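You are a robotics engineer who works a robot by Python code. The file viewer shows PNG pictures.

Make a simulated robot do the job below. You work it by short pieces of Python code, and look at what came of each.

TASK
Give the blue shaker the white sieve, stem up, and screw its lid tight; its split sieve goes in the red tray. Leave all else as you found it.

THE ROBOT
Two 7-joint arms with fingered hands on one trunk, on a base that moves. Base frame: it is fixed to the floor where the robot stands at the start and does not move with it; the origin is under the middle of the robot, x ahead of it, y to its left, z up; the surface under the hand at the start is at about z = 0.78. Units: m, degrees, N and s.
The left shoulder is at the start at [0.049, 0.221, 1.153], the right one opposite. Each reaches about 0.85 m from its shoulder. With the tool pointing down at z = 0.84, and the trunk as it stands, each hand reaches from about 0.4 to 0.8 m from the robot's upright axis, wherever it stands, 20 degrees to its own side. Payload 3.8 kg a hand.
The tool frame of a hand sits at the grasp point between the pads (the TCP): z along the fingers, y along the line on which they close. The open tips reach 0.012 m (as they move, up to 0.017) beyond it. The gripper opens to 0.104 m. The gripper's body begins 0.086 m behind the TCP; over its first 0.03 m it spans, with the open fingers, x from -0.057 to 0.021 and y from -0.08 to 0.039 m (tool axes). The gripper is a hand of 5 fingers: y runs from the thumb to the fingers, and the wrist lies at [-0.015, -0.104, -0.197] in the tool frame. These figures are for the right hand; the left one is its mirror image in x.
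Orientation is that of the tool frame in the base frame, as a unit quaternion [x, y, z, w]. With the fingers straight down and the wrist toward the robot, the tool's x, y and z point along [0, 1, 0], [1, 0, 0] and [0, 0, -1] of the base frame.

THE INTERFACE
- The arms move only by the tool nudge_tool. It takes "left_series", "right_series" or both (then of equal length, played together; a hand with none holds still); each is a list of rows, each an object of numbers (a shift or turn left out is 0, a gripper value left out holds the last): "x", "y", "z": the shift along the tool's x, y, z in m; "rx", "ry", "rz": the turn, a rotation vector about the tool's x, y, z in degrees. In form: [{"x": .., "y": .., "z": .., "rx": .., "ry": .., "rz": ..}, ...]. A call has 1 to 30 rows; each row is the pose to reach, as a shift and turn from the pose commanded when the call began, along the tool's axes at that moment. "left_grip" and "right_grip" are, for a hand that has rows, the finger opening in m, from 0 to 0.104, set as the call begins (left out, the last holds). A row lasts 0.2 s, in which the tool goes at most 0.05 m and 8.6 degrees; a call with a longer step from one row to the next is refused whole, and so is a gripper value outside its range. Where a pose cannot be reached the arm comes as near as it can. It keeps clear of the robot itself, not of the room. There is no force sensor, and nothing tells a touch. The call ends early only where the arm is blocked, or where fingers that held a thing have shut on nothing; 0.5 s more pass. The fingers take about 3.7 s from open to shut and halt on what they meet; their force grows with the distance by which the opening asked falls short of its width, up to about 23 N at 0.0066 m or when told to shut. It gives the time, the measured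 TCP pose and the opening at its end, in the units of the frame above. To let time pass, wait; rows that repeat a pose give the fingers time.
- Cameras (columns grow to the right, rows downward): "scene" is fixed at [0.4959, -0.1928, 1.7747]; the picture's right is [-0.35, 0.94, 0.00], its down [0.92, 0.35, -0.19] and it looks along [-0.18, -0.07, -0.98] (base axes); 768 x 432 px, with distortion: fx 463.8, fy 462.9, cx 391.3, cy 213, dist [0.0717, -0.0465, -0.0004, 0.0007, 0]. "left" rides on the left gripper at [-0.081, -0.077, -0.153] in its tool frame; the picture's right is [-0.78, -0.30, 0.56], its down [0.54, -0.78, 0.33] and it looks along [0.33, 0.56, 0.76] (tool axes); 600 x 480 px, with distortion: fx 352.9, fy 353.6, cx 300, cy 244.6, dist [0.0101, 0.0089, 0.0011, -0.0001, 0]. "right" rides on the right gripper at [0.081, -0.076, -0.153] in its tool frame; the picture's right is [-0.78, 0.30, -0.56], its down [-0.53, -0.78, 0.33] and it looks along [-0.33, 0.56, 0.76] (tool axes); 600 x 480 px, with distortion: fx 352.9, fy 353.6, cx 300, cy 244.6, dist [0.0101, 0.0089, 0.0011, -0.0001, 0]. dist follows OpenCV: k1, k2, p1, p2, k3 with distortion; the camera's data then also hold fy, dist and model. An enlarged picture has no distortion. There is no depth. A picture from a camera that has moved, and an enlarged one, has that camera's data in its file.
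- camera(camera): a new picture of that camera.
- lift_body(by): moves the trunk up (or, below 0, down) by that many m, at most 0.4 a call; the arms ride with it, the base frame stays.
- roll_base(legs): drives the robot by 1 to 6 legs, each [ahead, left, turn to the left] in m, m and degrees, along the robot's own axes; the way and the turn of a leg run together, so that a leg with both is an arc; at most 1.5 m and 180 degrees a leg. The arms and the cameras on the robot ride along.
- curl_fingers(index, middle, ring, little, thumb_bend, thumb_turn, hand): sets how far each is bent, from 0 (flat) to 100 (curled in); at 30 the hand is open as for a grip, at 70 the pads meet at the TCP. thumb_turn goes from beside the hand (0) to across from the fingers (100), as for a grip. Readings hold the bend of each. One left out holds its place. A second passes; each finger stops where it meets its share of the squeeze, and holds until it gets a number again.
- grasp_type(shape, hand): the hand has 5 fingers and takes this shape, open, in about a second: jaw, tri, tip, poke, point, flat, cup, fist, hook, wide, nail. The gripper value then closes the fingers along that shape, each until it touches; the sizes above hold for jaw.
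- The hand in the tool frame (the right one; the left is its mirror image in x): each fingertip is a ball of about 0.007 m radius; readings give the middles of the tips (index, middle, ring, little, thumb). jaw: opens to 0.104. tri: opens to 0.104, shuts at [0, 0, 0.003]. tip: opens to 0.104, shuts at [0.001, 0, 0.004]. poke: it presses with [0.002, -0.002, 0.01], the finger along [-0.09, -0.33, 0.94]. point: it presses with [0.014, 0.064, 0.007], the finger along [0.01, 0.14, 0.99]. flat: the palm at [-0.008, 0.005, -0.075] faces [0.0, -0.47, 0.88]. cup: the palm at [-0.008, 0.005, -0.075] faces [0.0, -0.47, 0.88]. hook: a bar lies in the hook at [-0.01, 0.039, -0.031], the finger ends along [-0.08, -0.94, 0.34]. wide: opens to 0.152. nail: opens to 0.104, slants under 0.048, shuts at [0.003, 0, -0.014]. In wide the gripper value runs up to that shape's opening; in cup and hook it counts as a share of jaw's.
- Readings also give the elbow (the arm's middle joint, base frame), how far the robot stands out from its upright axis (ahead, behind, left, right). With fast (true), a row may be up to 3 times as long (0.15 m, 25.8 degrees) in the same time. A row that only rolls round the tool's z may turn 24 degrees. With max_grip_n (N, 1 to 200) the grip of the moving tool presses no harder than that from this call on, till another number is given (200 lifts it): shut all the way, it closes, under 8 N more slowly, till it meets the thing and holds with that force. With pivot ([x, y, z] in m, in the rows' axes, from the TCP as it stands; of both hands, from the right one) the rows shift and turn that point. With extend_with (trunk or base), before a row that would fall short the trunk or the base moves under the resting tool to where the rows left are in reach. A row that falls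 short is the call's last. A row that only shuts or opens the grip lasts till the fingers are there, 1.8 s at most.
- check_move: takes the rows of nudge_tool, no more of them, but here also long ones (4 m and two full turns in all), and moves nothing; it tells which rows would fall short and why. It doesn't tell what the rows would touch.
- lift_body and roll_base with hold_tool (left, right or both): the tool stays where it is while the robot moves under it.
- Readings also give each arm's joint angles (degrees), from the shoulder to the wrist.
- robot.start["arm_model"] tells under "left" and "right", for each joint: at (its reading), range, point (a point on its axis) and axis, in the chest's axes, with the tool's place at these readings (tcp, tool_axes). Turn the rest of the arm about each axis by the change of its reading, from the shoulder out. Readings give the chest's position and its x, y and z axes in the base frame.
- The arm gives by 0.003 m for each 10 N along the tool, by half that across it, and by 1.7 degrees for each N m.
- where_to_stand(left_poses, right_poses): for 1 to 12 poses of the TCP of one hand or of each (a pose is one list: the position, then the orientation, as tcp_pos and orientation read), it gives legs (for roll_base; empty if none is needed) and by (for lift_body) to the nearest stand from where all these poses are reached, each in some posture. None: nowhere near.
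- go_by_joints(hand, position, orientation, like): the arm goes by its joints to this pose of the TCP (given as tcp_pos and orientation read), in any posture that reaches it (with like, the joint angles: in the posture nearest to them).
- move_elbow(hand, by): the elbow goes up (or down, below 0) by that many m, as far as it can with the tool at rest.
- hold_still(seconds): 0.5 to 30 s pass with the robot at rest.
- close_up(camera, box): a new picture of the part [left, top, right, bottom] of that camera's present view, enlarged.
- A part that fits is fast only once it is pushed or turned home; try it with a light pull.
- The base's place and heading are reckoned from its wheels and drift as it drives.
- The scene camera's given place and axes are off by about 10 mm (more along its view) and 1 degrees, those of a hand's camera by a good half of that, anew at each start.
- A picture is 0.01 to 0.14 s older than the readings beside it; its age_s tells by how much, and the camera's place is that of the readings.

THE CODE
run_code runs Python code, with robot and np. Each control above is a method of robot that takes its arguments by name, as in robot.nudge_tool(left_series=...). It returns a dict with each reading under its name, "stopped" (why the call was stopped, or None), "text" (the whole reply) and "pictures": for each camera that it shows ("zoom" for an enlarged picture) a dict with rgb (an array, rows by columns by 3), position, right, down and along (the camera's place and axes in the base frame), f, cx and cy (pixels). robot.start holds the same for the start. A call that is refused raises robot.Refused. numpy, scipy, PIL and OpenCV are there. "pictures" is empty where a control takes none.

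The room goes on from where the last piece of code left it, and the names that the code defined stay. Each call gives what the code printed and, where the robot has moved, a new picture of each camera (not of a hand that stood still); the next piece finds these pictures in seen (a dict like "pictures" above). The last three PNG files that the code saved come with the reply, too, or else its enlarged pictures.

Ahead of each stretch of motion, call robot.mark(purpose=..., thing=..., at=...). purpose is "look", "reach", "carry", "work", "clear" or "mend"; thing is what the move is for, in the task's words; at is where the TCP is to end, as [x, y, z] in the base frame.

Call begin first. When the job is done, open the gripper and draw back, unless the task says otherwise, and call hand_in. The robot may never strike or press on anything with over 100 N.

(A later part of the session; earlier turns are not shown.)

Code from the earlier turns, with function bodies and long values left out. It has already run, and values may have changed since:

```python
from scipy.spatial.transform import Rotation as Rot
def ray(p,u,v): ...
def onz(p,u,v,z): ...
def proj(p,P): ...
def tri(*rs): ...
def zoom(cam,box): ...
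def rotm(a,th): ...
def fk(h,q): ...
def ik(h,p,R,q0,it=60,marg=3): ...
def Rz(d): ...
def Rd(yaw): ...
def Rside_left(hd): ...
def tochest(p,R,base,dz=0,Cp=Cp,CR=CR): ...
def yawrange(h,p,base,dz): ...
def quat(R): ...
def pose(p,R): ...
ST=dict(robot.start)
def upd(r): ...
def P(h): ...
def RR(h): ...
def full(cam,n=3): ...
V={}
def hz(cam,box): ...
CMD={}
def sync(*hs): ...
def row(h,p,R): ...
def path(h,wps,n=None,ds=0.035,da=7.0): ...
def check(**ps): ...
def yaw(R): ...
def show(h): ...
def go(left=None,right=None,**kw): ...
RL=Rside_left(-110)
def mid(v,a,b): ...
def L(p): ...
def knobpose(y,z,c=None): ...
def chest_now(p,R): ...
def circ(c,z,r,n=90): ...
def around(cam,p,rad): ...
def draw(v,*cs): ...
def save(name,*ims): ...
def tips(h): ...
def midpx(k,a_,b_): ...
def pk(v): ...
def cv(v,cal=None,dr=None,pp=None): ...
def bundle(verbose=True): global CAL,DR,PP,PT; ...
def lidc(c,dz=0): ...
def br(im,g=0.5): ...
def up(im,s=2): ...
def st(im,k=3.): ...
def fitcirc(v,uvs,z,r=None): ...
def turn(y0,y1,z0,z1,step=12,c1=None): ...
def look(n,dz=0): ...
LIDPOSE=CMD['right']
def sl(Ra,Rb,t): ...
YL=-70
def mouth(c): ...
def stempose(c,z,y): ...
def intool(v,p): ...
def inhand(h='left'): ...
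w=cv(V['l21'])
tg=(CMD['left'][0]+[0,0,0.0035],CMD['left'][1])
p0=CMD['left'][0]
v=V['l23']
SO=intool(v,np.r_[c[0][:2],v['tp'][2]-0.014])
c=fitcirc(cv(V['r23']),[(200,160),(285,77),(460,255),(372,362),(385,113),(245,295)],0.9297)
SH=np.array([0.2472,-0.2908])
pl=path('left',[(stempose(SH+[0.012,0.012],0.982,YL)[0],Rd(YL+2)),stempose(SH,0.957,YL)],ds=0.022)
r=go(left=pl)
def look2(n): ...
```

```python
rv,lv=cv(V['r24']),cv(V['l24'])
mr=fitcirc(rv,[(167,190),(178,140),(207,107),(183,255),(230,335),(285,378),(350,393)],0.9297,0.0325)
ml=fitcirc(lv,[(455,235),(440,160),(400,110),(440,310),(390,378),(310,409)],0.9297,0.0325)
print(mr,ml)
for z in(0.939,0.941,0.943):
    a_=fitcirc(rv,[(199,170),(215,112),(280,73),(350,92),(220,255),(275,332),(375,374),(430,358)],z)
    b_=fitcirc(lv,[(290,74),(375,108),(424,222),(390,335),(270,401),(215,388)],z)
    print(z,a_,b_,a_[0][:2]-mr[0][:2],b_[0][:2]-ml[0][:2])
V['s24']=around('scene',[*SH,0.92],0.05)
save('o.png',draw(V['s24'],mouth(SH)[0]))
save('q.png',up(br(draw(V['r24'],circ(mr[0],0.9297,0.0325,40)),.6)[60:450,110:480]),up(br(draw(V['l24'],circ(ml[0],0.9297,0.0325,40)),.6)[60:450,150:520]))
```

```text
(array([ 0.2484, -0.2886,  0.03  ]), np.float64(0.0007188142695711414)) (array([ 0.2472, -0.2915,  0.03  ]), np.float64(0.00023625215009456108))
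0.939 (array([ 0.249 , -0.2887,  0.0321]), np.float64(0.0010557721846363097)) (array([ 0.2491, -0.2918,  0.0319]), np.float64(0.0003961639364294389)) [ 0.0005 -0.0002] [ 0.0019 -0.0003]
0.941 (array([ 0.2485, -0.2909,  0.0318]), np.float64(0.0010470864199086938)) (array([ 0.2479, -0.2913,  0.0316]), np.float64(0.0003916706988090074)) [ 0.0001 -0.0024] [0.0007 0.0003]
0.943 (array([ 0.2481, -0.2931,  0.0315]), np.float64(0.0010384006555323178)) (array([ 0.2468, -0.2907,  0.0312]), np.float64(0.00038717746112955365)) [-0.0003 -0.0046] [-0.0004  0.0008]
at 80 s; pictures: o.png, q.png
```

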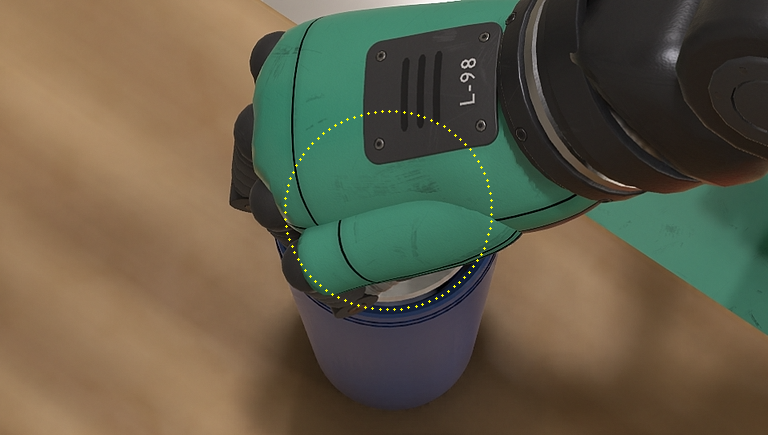

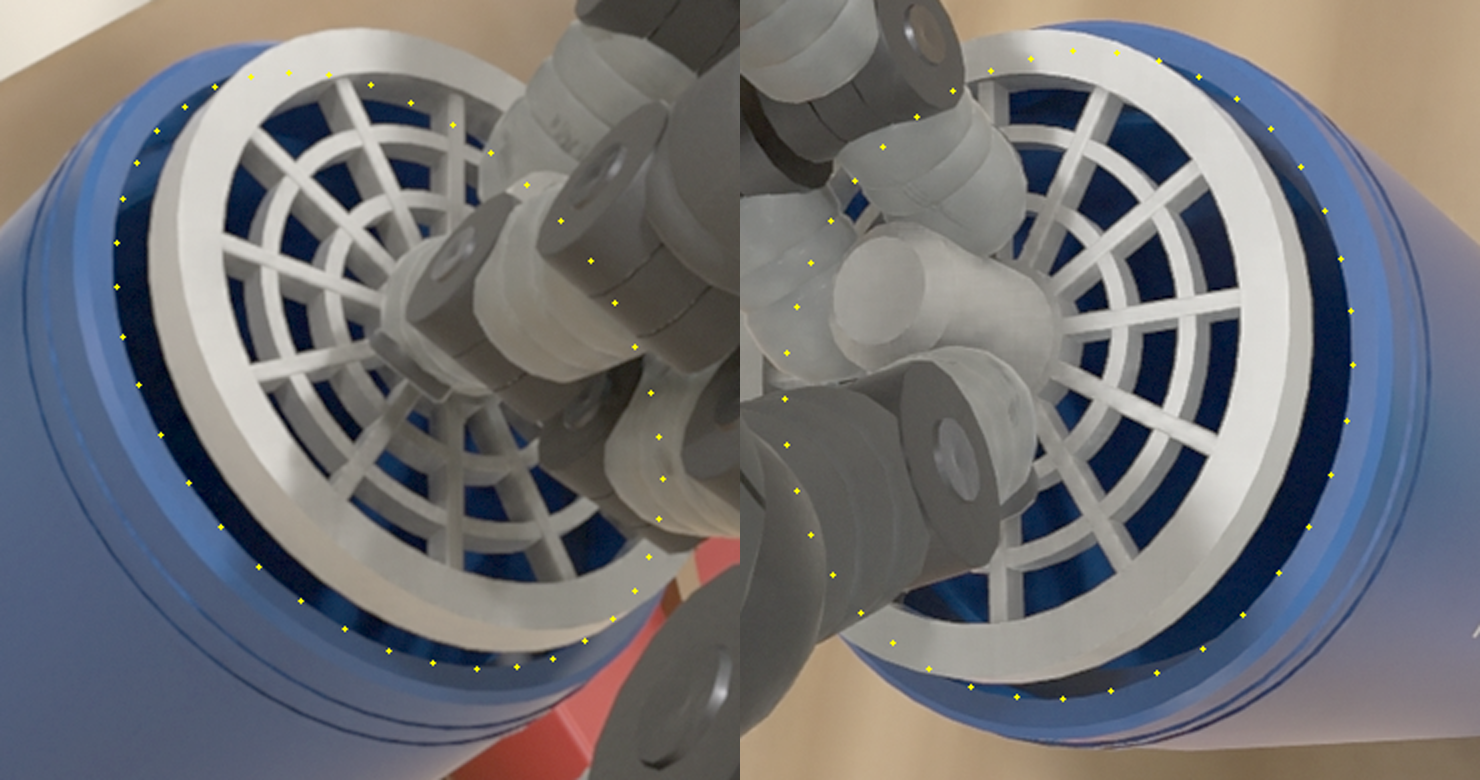

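```python
p0=CMD['left'][0]+[-0.0007,0.0002,0];R0=CMD['left'][1]
r=go(left=[(p0-[0,0,d],R0) for d in(0.001,0.004,0.007,0.010)])
look2(25)
```

```text
t 81.6 stopped None chest [-0.0916, -0.0533, 1.158] []
left pos [ 0.2493 -0.2897  0.9455] err mm [ 1.3 -0.3 -1.5] rot err [ 0.13 -0.09 -0.08] yaw -70.1 w 0.005 
  q [59.9, 13.9, -58.2, 114.3, 42.1, -88.2, 26.7] elbow [0.2586, 0.1018, 0.9892] 
  bend [67.0, 70.0, 100.0, 100.0, 68.0, 100.0] tips [[-0.0091, 0.0112, 0.0036], [0.0085, 0.0073, 0.0042], [0.0253, -0.0036, -0.0656], [0.037, -0.0052, -0.071], [-0.0015, -0.0108, 0.0032]]
at 82 s; pictures: scene, left, p.png, q.png
```

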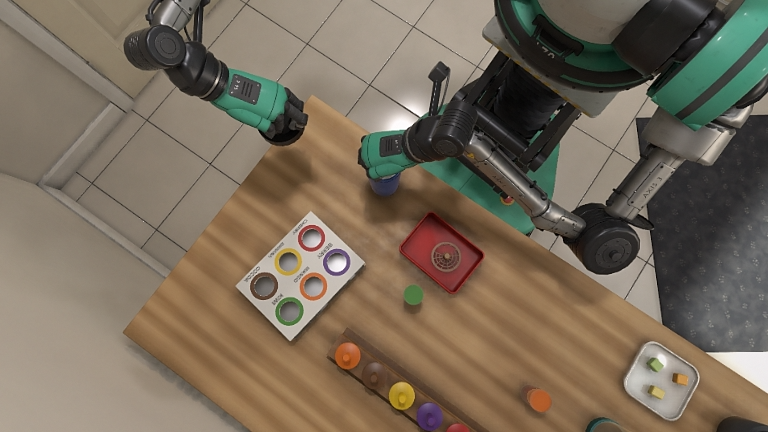

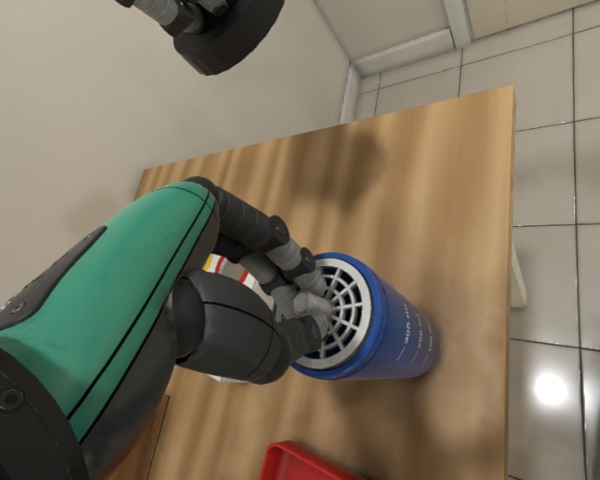

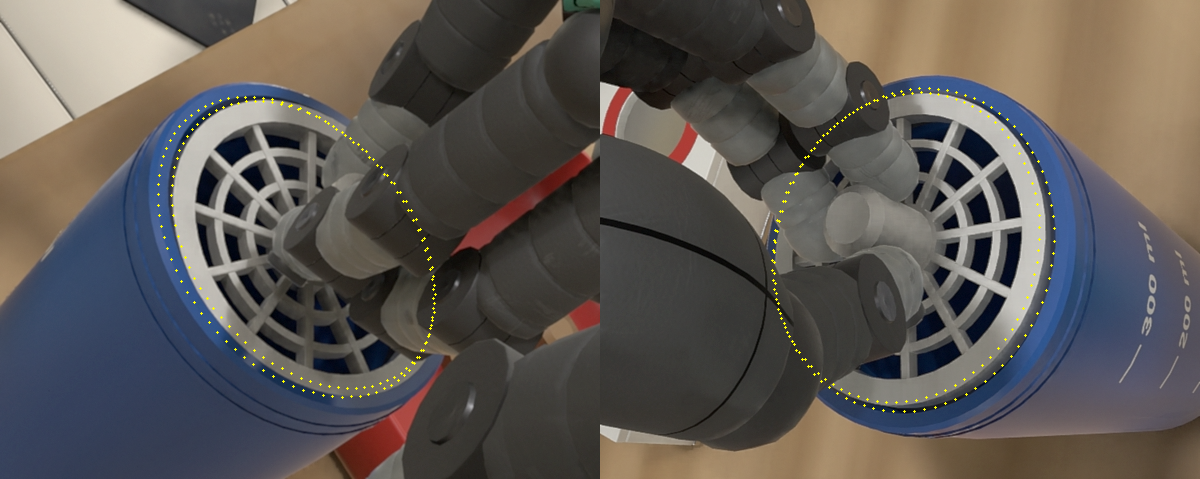

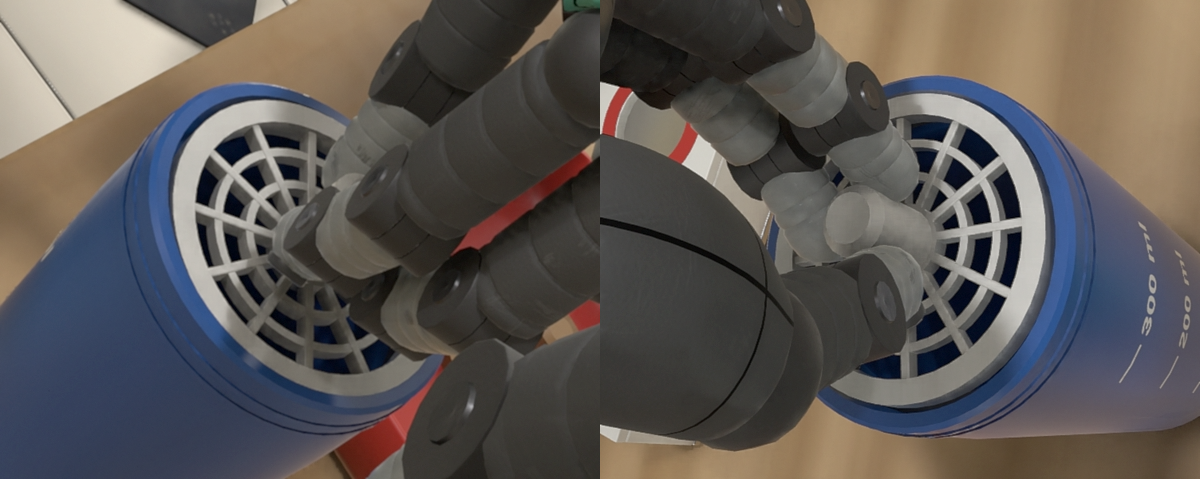

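```python
p0=CMD['left'][0]
r=go(left=[(p0-[0,0,d],R0) for d in(0.004,0.0075,0.0095)])
look2(26)
robot.mark(purpose='clear',thing='white sieve',at=[*L(SH),0.985])
r=go(left=[CMD['left']],left_grip=0.036,max_grip_n=200)
V['l27']=around('left',[*SH,0.93],0.047)
r=go(left=path('left',[([*SH,0.987],R0)],n=4),left_grip=0.098)
V['l28']=around('left',[*SH,0.925],0.05);V['r28']=around('right',[*SH,0.92],0.06)
save('p.png',draw(V['r28'],*mouth(SH)),draw(V['l28'],*mouth(SH)))
```

```text
t 82.4 stopped None chest [-0.092, -0.053, 1.1581] []
left pos [ 0.2487 -0.2911  0.9368] err mm [ 0.7 -1.7 -0.7] rot err [ 0.02 -0.11 -0.08] yaw -70.1 w 0.0053 
  q [59.1, 14.2, -58.7, 114.1, 41.3, -87.0, 26.5] elbow [0.2572, 0.1026, 0.9825] 
  bend [67.0, 70.0, 100.0, 100.0, 68.0, 100.0] tips [[-0.0091, 0.0112, 0.0036], [0.0085, 0.0067, 0.0032], [0.0253, -0.0036, -0.0656], [0.037, -0.0052, -0.071], [-0.0015, -0.0108, 0.0032]]
t 84.1 stopped None chest [-0.0918, -0.0531, 1.158] []
left pos [ 0.2498 -0.29    0.9363] err mm [ 1.8 -0.6 -1.2] rot err [ 0.02 -0.11 -0.08] yaw -70.1 w 0.035 
  q [59.0, 14.3, -58.8, 114.1, 41.2, -87.0, 26.5] elbow [0.2572, 0.1026, 0.9825] 
  bend [56.0, 58.0, 95.0, 97.0, 57.0, 100.0] tips [[-0.0088, 0.0247, 0.0037], [0.0078, 0.0234, 0.0027], [0.0251, -0.0068, -0.0559], [0.0369, -0.0063, -0.0627], [0.0002, -0.0251, 0.0025]]
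t 85.6 stopped None chest [-0.0918, -0.0532, 1.1581] []
left pos [ 0.2487 -0.291   0.9837] err mm [ 1.5 -0.2 -3.3] rot err [ 0.15 -0.21 -0.08] yaw -70.1 w 0.0942 
  q [65.7, 12.6, -56.8, 113.9, 46.8, -91.4, 28.7] elbow [0.2745, 0.0904, 1.0092] 
  bend [33.0, 32.0, 95.0, 96.0, 34.0, 97.0] tips [[-0.009, 0.0561, 0.0031], [0.009, 0.0562, 0.0038], [0.0253, -0.0077, -0.055], [0.0374, -0.0083, -0.062], [-0.0011, -0.0561, 0.0019]]
at 86 s; pictures: scene, left, q.png, p.png
```

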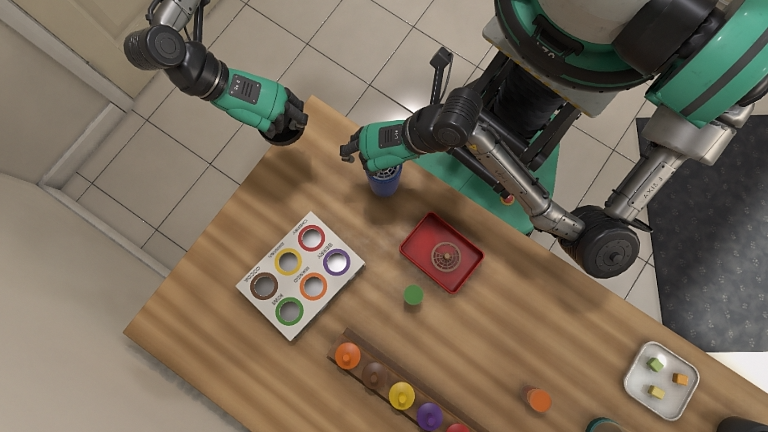

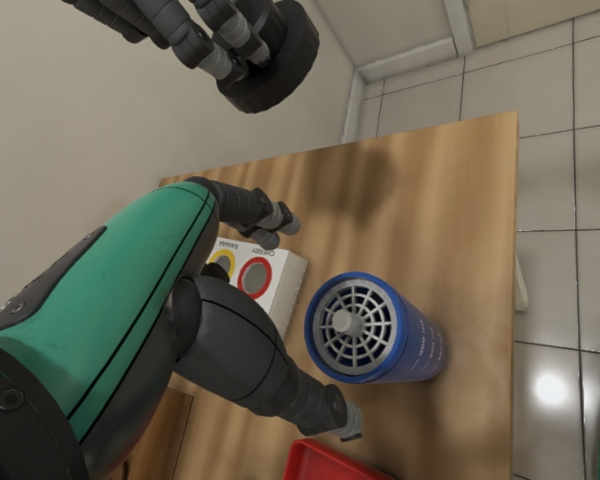

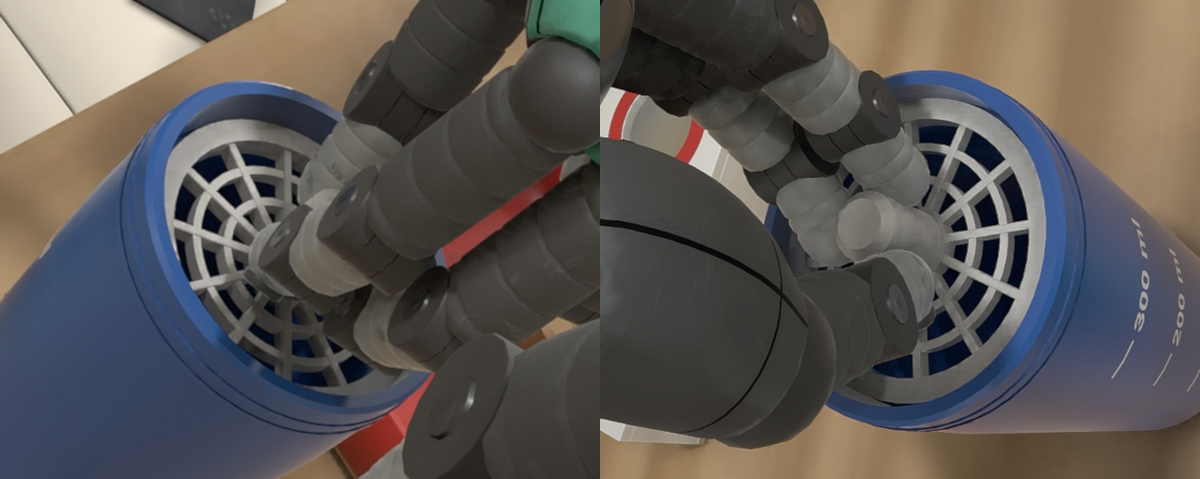

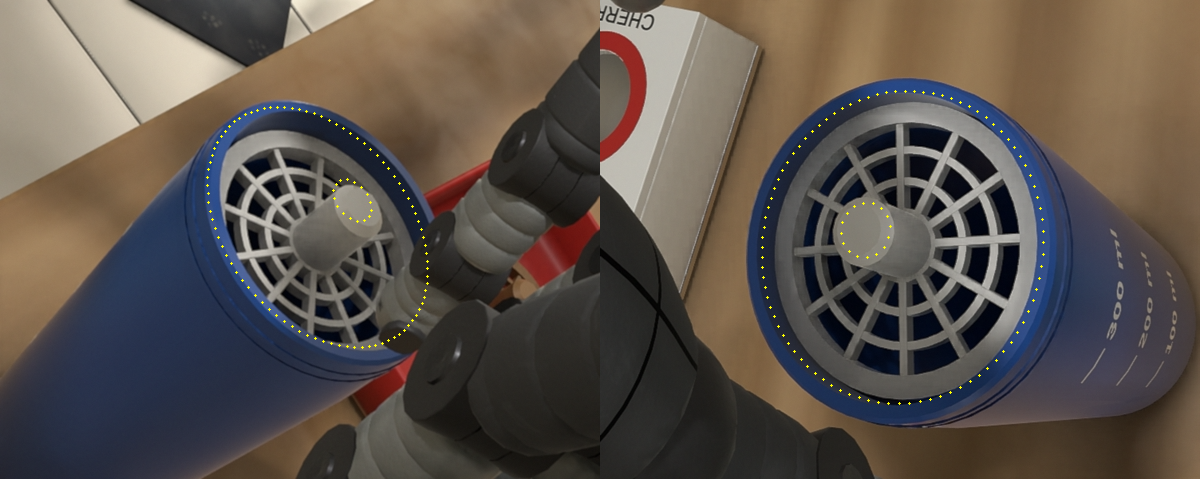

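```python
print('stem top',tri(ray(cv(V['l28']),260,232),ray(cv(V['r28']),361,207)))
SH=np.array([0.2476,-0.2911])
HOLD=(np.array([0.2465,-0.2925,0.874]),RL);p0=HOLD[0]
robot.mark(purpose='reach',thing='blue shaker',at=L(p0))
r=upd(robot.grasp_type(shape='jaw',hand='left'))
pl=path('left',[(p0+[0,0,0.105]-0.025*RL[:,2],sl(RL,Rd(YL),0.2)),(p0+[0,0,0.04]-0.012*RL[:,2],RL),HOLD],ds=0.03)
c=check(left=pl)
assert 'every row is in reach' in c['text']
r=go(left=pl,left_grip=0.098)
V['s29']=around('scene',[*SH,0.90],0.07);V['r29']=around('right',[*SH,0.92],0.06);V['l29']=around('left',[*SH,0.92],0.06)
save('o.png',draw(V['s29'],*mouth(SH)));save('p.png',draw(V['r29'],*mouth(SH)),draw(V['l29'],*mouth(SH)))
```

```text
stem top (array([ 0.2493, -0.2905,  0.9419]), [np.float64(0.0007468176701897742), np.float64(0.0007468176701897512)])
every row is in reach
left fingertips at the last pose, as now bent (base frame): [[0.301, -0.315, 0.878], [0.302, -0.317, 0.861], [0.297, -0.313, 0.845], [0.295, -0.295, 0.828], [0.191, -0.274, 0.874]]
t 90.8 stopped None chest [-0.0919, -0.0532, 1.1583] []
left pos [ 0.2495 -0.2934  0.8688] err mm [ 3.  -0.9 -5.2] rot err [ 0.02  0.11 -0.04] yaw -20.0 w 0.0968 
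  q [4.9, 20.1, -39.2, 107.4, 92.1, -11.1, 11.8] elbow [0.0594, 0.217, 0.8743] 
  bend [32.0, 32.0, 33.0, 32.0, 33.0, 98.0] tips [[-0.0062, 0.0557, 0.0036], [0.0108, 0.0565, 0.0037], [0.0268, 0.0563, -0.0009], [0.0427, 0.0547, -0.0181], [-0.0003, -0.0573, 0.0025]]
at 91 s; pictures: scene, left, o.png, p.png
```

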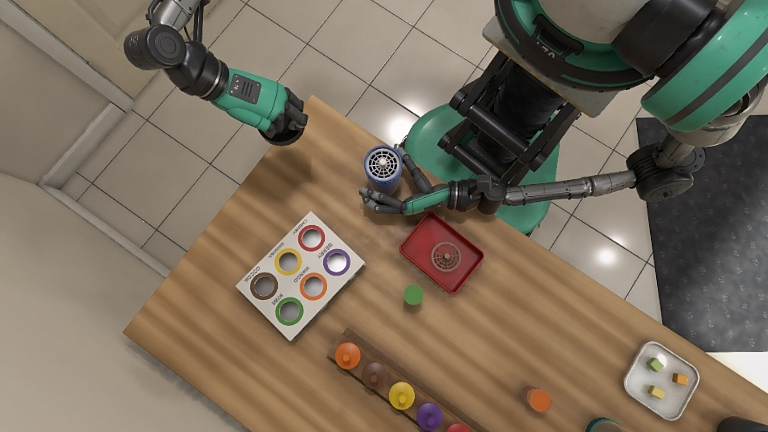

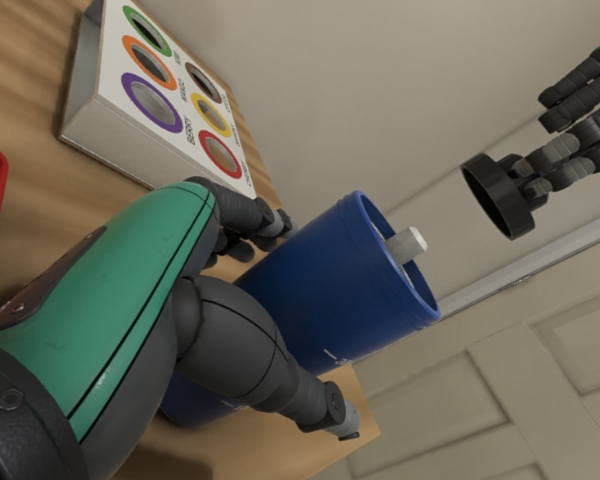

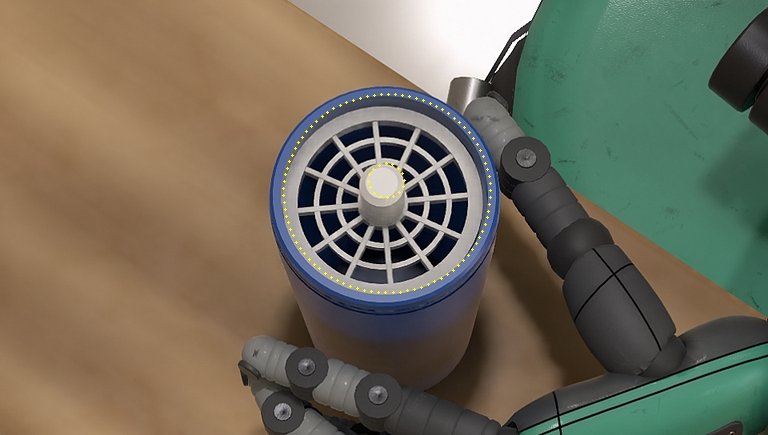

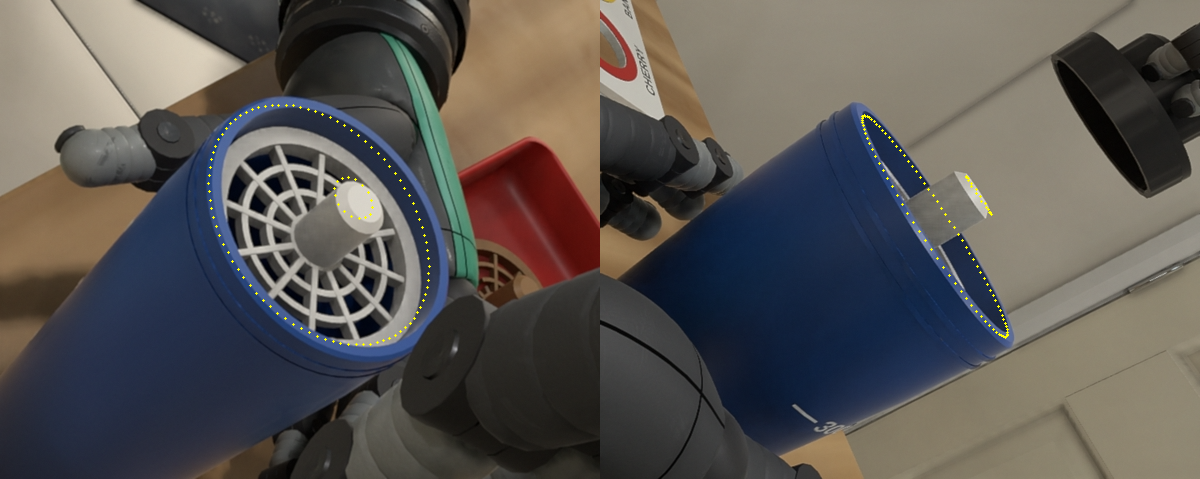

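```python
tg=(CMD['left'][0]+[-0.0027,0.0006,0.003],RL)
r=go(left=[tg]*9,left_grip=0.0,max_grip_n=200)
V['s30']=around('scene',[*SH,0.90],0.07);V['r30']=around('right',[*SH,0.92],0.06);V['l30']=around('left',[*SH,0.92],0.06)
save('o.png',draw(V['s30'],*mouth(SH)),draw(V['l30'],*mouth(SH)))
robot.mark(purpose='carry',thing='lid of the blue shaker',at=L(LIDPOSE[0]))
pr=path('right',[(LIDPOSE[0]+[0.001,-0.012,0.058],Rd(146)),(LIDPOSE[0]+[0,-0.001,0.026],Rd(150))],ds=0.025)
c=check(right=pr)
if 'every row is in reach' in c['text'] and 0.055<ST['left_width']<0.066: r=go(right=pr)
V['l31']=around('left',[*SH,0.945],0.06);V['r31']=around('right',[*SH,0.94],0.06);V['s31']=around('scene',[*SH,0.93],0.07)
save('p.png',br(V['r31']['rgb'],.6),br(V['l31']['rgb'],.6));save('q.png',br(V['s31']['rgb'],.7))
```

```text
t 93.1 stopped None chest [-0.0916, -0.0533, 1.1583] []
left pos [ 0.2466 -0.292   0.8763] err mm [ 2.8 -0.1 -0.7] rot err [ 0.09 -0.13  0.08] yaw -19.9 w 0.0646 
  q [5.4, 21.3, -40.2, 108.8, 88.3, -9.9, 16.4] elbow [0.0631, 0.2172, 0.8715] 
  bend [40.0, 44.0, 45.0, 45.0, 50.0, 99.0] tips [[-0.0059, 0.0427, 0.0056], [0.0106, 0.04, 0.0039], [0.0277, 0.0404, -0.0007], [0.0425, 0.0415, -0.0116], [-0.001, -0.0351, 0.0027]]
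every row is in reach
right fingertips at the last pose, as now bent (base frame): [[0.221, -0.286, 0.982], [0.23, -0.271, 0.982], [0.266, -0.273, 1.052], [0.272, -0.263, 1.056], [0.277, -0.308, 0.983]]
t 95.4 stopped None chest [-0.0921, -0.0524, 1.1591] []
right pos [ 0.2483 -0.2901  0.9857] err mm [-0.2  0.4  0.2] rot err [-0.06  0.1  -0.25] yaw 149.7 w 0.0394 
  q [108.1, 33.9, -98.9, 89.7, 132.6, -102.4, -112.1] elbow [0.0603, -0.4952, 1.1951] 
  bend [54.0, 55.0, 100.0, 100.0, 55.0, 100.0] tips [[0.0087, 0.027, 0.0041], [-0.0091, 0.0269, 0.0048], [-0.0244, -0.0042, -0.0664], [-0.0372, -0.0056, -0.0701], [-0.0001, -0.0322, 0.0031]]
at 95 s; pictures: scene, right, left, o.png, p.png, q.png
```

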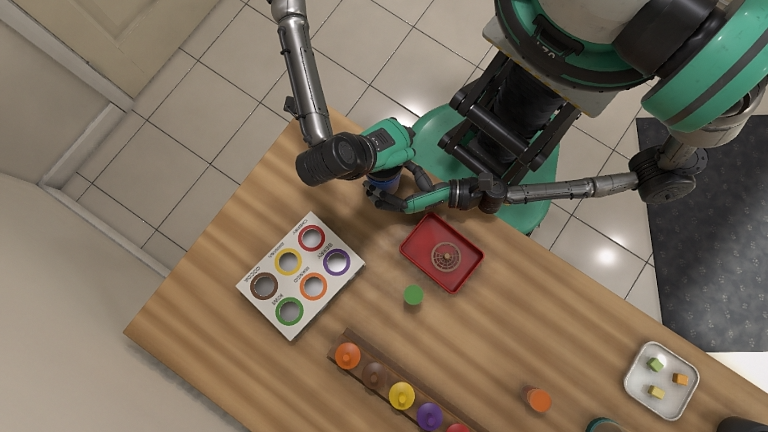

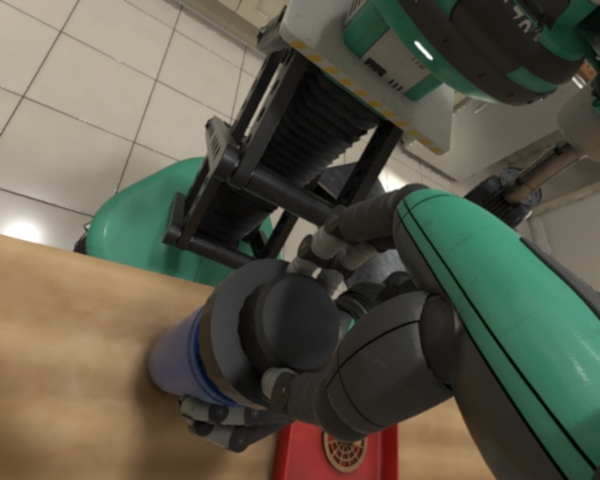

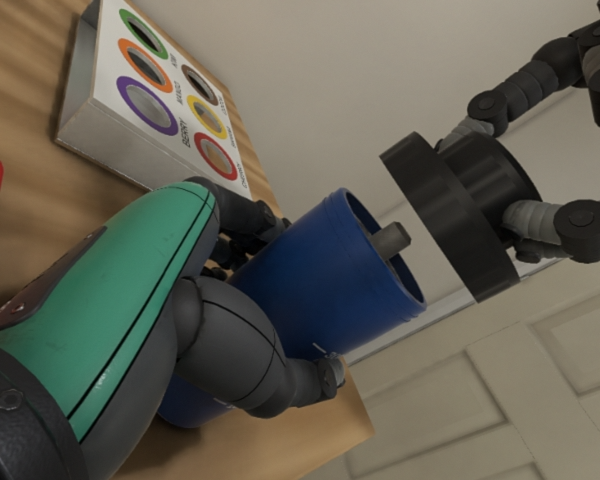

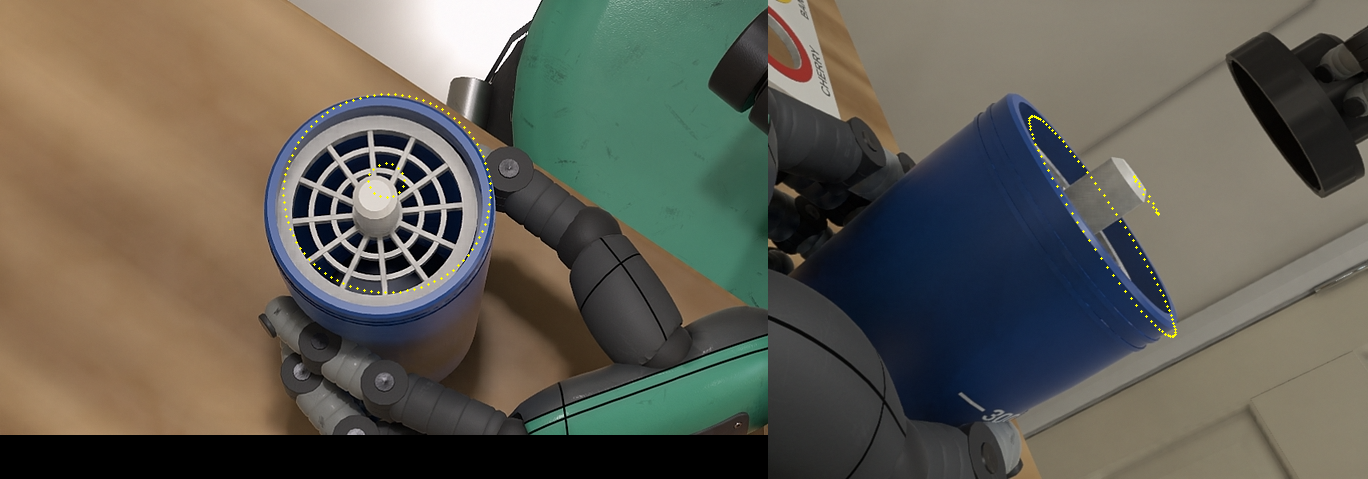

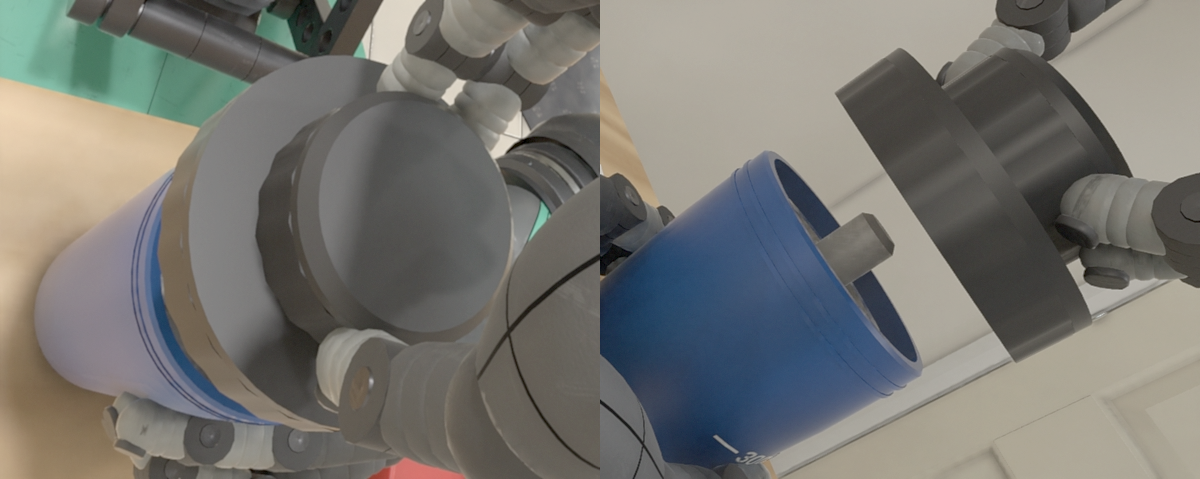

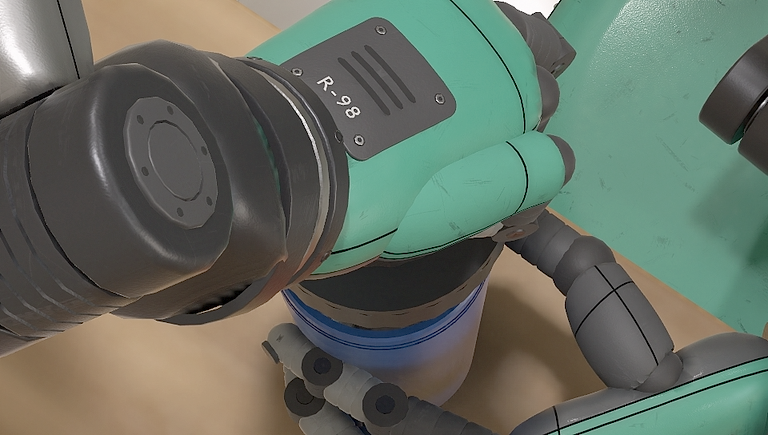

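```python
show('left')
for k,a_,b_,sk,suv in[('l29',(255,102),(412,341),'s29',(385,195)),('l30',(241,93),(406,326),'s30',(381,205)),('l31',(168,151),(320,373),'s30',(381,205))]:
    v=cv(V[k]);m,an=mid(v,a_,b_);p,e=tri(m,ray(cv(V[sk]),*suv))
    d=np.linalg.norm(p-m[0]);A=ray(v,*a_)[1]*d;B=ray(v,*b_)[1]*d
    print(k,p,m[0]+m[1]*d,e[0],'r',np.sin(an)*d,'tilt',np.degrees(np.arcsin((A-B)[2]/np.linalg.norm(A-B))))
v=cv(V['l31'])
for a_,b_ in[((235,93),(415,362)),((301,47),(492,322))]:
    m,an=mid(v,a_,b_);d=np.linalg.norm(np.r_[SH,0.955]-m[0]);A=ray(v,*a_)[1]*d;B=ray(v,*b_)[1]*d
    print('lid',m[0]+m[1]*d,np.sin(an)*d,np.degrees(np.arcsin((A-B)[2]/np.linalg.norm(A-B))))
for k,a_,b_ in[('l4',(183,140),(355,397)),('l11',(247,109),(406,335)),('l12',(260,100),(415,331))]:
    v=cv(V[k]);m,an=mid(v,a_,b_);d=np.linalg.norm(np.r_[SH,0.94]-m[0]);A=ray(v,*a_)[1]*d;B=ray(v,*b_)[1]*d
    print('lid',k,m[0]+m[1]*d,np.sin(an)*d,np.degrees(np.arcsin((A-B)[2]/np.linalg.norm(A-B))))
for z in (0.991,0.993): print(z,fitcirc(cv(V['r31']),[(319,190),(398,98),(509,235),(430,333),(352,292),(343,125),(478,148)],z))
save('o.png',*[up(br(V[k]['rgb'],.7)[200:420,250:510]) for k in('s29','s30','s31')])
save('p.png',up(br(V['l31']['rgb'],.6)))
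```

```text
left pos [ 0.2464 -0.292   0.8763] err mm [ 2.6 -0.1 -0.7] rot err [-0.    0.    0.08] yaw -19.9 w 0.0638 
  q [5.4, 21.2, -40.2, 108.7, 88.5, -9.9, 16.2] elbow [0.0644, 0.2217, 0.8749] 
  bend [40.0, 44.0, 45.0, 45.0, 52.0, 100.0] tips [[-0.0058, 0.0442, 0.0062], [0.0106, 0.04, 0.0039], [0.0267, 0.0413, -0.0002], [0.0425, 0.0415, -0.0116], [-0.001, -0.0351, 0.0027]]
l29 [ 0.2486 -0.2914  0.9294] [ 0.2488 -0.2913  0.9294] 0.00020049944653760448 r 0.03536308477602674 tilt -0.29233666216522125
l30 [ 0.2522 -0.2914  0.9289] [ 0.2527 -0.2913  0.9288] 0.00045033232069043293 r 0.035739409454889445 tilt -2.08960669507561
l31 [ 0.2518 -0.2915  0.929 ] [ 0.2517 -0.2915  0.929 ] 3.3212306821748475e-05 r 0.035306867792451554 tilt -1.3168132580023866
lid [ 0.2488 -0.2909  0.9513] 0.040040518678772494 0.20543418603064967
lid [ 0.2487 -0.2902  0.9708] 0.0396518435593881 0.23261998984981774
lid l4 [ 0.2467 -0.2907  0.9337] 0.039375566377603644 -0.48065448376695946
lid l11 [ 0.2492 -0.2908  0.9387] 0.039540310962007 -1.4702363140311538
lid l12 [ 0.2492 -0.2911  0.9426] 0.03969427865309708 0.029678453973818377
0.991 (array([ 0.2494, -0.2908,  0.0231]), np.float64(0.0009351079589713755))
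0.993 (array([ 0.2497, -0.2923,  0.0227]), np.float64(0.000922444706089303))
at 95 s; pictures: o.png, p.png
```

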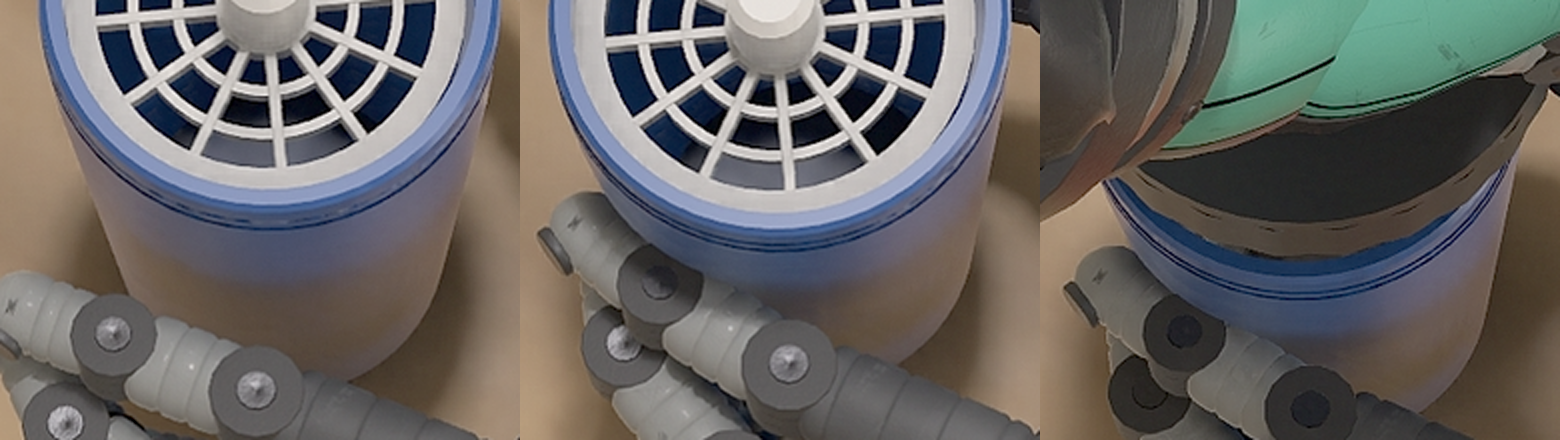

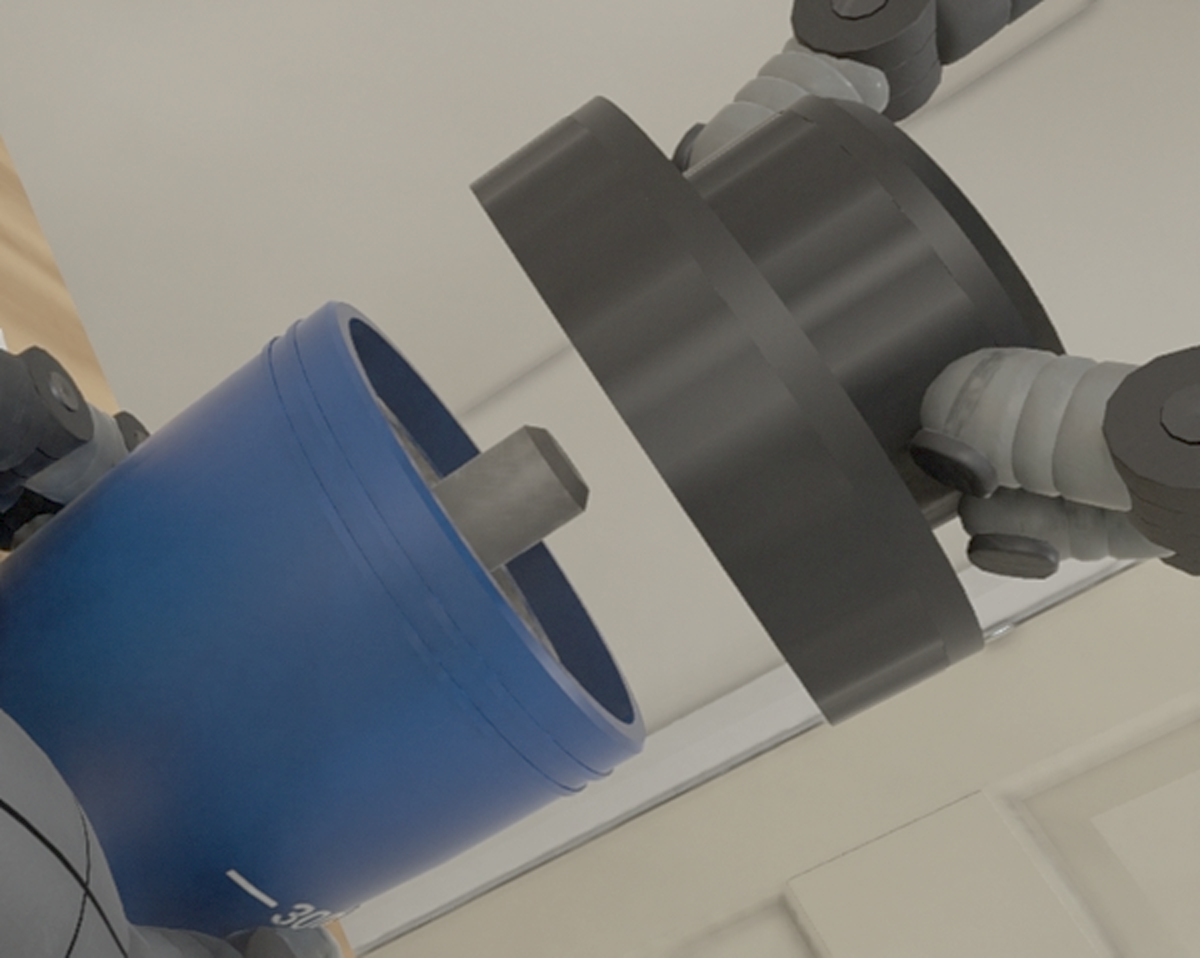

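```python
E=Rot.from_rotvec([0,-1.1,0],degrees=True).as_matrix();pv=np.array([0.2486,-0.2914,0.78])
tl=(pv+E@(CMD['left'][0]-pv)-[0,0,0.0008],E@CMD['left'][1])
r=go(left=path('left',[tl],n=3),right=path('right',[(CMD['right'][0]-[0,0,0.017],CMD['right'][1])],n=3))
V['l32']=around('left',[*SH,0.935],0.055);V['r32']=around('right',[*SH,0.93],0.06);V['s32']=around('scene',[*SH,0.93],0.07)
save('p.png',up(br(V['l32']['rgb'],.6)));save('q.png',br(V['r32']['rgb'],.6),up(br(V['s32']['rgb'],.6)[200:420,250:510]))
```

```text
t 96.5 stopped None chest [-0.0918, -0.0532, 1.1565] []
left pos [ 0.2428 -0.2924  0.875 ] err mm [ 0.9 -0.5 -1.1] rot err [ 0.53 -0.21 -0.1 ] yaw -20.1 w 0.0626 
  q [5.3, 21.6, -40.5, 109.3, 86.4, -9.6, 17.3] elbow [0.0609, 0.2198, 0.8722] 
  bend [41.0, 44.0, 45.0, 45.0, 52.0, 100.0] tips [[-0.0062, 0.043, 0.0062], [0.0107, 0.0411, 0.0039], [0.0267, 0.0413, -0.0002], [0.0425, 0.0415, -0.0116], [-0.0004, -0.0346, 0.0036]]
right pos [ 0.2487 -0.2909  0.9684] err mm [ 0.2 -0.4 -0.1] rot err [-0.06  0.1  -0.25] yaw 149.7 w 0.0394 
  q [107.7, 33.9, -100.9, 90.0, 132.0, -100.5, -113.3] elbow [0.0622, -0.4915, 1.1926] 
  bend [54.0, 55.0, 100.0, 100.0, 55.0, 100.0] tips [[0.0087, 0.027, 0.0041], [-0.0089, 0.0271, 0.0039], [-0.0244, -0.0042, -0.0664], [-0.0372, -0.0056, -0.0701], [-0.0001, -0.0322, 0.0031]]
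at 96 s; pictures: scene, right, p.png, q.png
```

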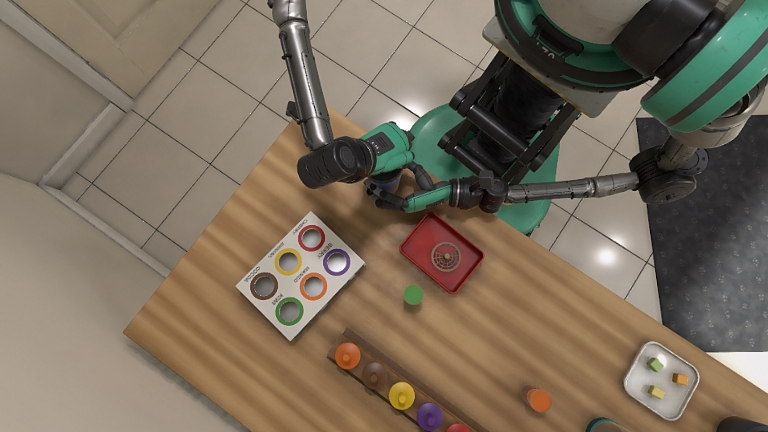

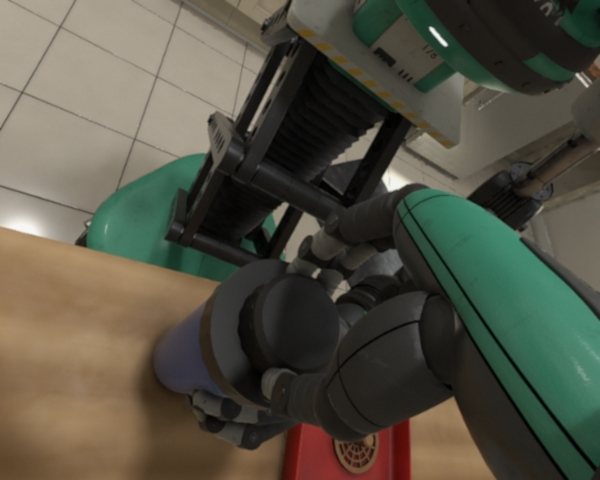

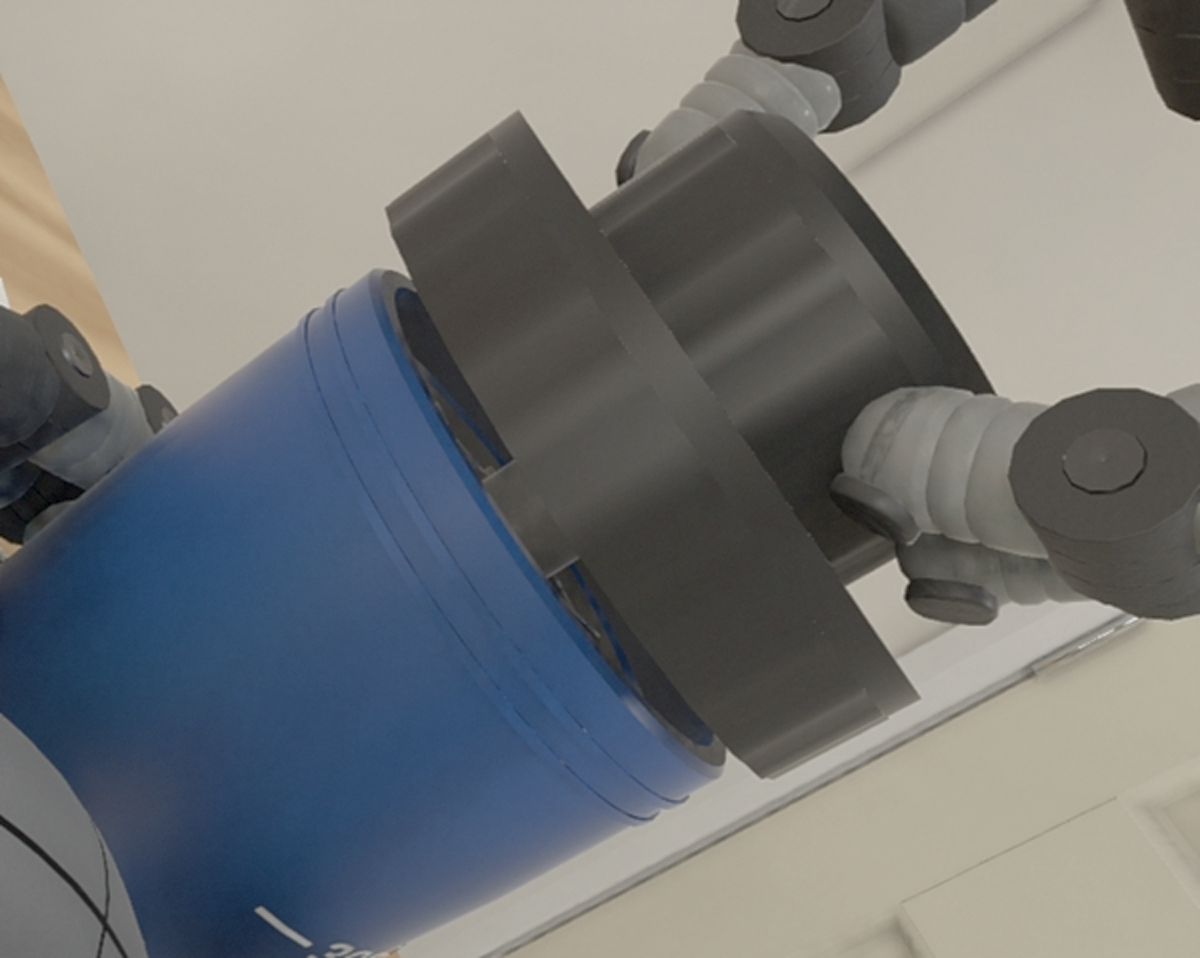

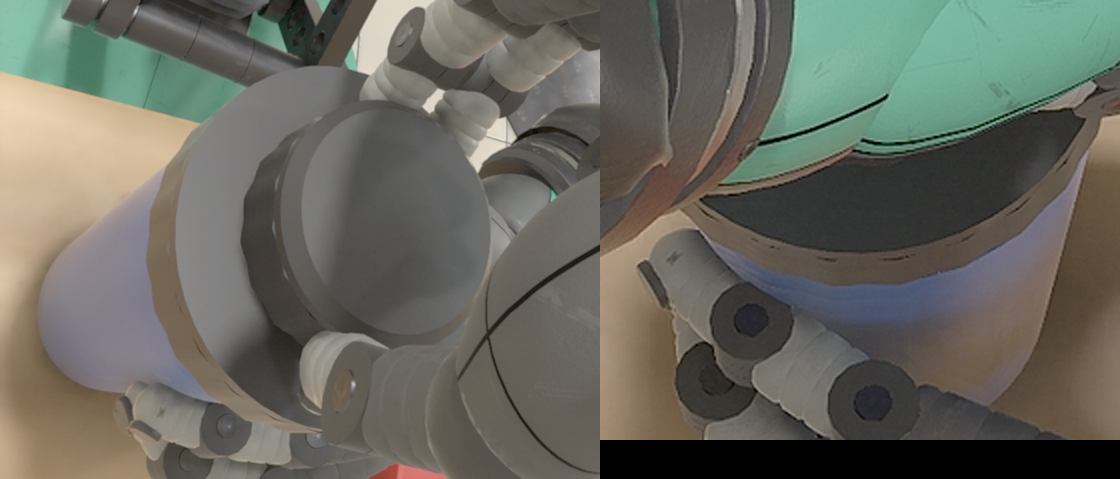

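```python
def side(k,a_,b_,s=1.):
    v=cv(V[k]);a_=np.array(a_)/s;b_=np.array(b_)/s;m,an=mid(v,a_,b_)
    d=np.linalg.norm(SH-m[0][:2])/np.linalg.norm(m[1][:2]);A=ray(v,*a_)[1]*d;B=ray(v,*b_)[1]*d
    c=m[0]+m[1]*d;print(k,c,'r %.4f tilt %.2f'%(np.sin(an)*d,np.degrees(np.arcsin((A-B)[2]/np.linalg.norm(A-B)))));return c
a_=side('l32',(377,268),(722,772),2);b_=side('l32',(385,207),(765,779),2);side('l32',(519,110),(921,699),2)
print(b_-a_)
# body's axis from the silhouette in the right camera
def bodyoff(k,e1,e2,c):
    v=cv(V[k]);out=[]
    for e in(e1,e2):
        o,d1=ray(v,*e[0]);_,d2=ray(v,*e[1]);n=np.cross(d1,d2);n/=np.linalg.norm(n)
        out.append([abs(n@(np.r_[c,z]-o)) for z in(0.80,0.90)])
    return np.array(out)
print(fitcirc(cv(V['r32']),[(302,195),(380,105),(488,235),(410,334),(333,294),(325,131),(458,153)],0.9752))
s=cv(V['s32']);print('lid top scene',fitcirc(s,[(250+u/2,200+v/2) for u,v in[(110,210),(180,240),(280,251),(370,229),(440,178)]],0.9535,0.0398))
s=cv(V['s31']);print('lid top scene31',fitcirc(s,[(250+u/2,200+v/2) for u,v in[(110,177),(180,208),(270,219),(370,197),(440,147)]],0.9706,0.0398))
print('thread line',[fitcirc(cv(V[k]),[(250+u/2,200+v/2) for u,v in E_],0.918,0.0362)[0][:2] for k,E_ in[('s29',[(100,158),(270,228),(420,176),(480,90)]),('s31',[(90,185),(260,299-0),(420,240)])]])
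```

```text
l32 [ 0.2481 -0.291   0.927 ] r 0.0359 tilt -0.22
l32 [ 0.2493 -0.2909  0.9314] r 0.0399 tilt 0.80
l32 [ 0.2489 -0.2909  0.9507] r 0.0399 tilt 0.89
[0.0012 0.0002 0.0044]
(array([ 0.2492, -0.2927,  0.0228]), np.float64(0.0007880048735214792))
lid top scene (array([ 0.2498, -0.2925,  0.03  ]), np.float64(0.0002796124705561204))
lid top scene31 (array([ 0.2491, -0.2923,  0.03  ]), np.float64(0.00023048546395621622))
thread line [array([ 0.2482, -0.2918]), array([ 0.2496, -0.2895])]
at 96 s; pictures: none, as the robot has not moved
```

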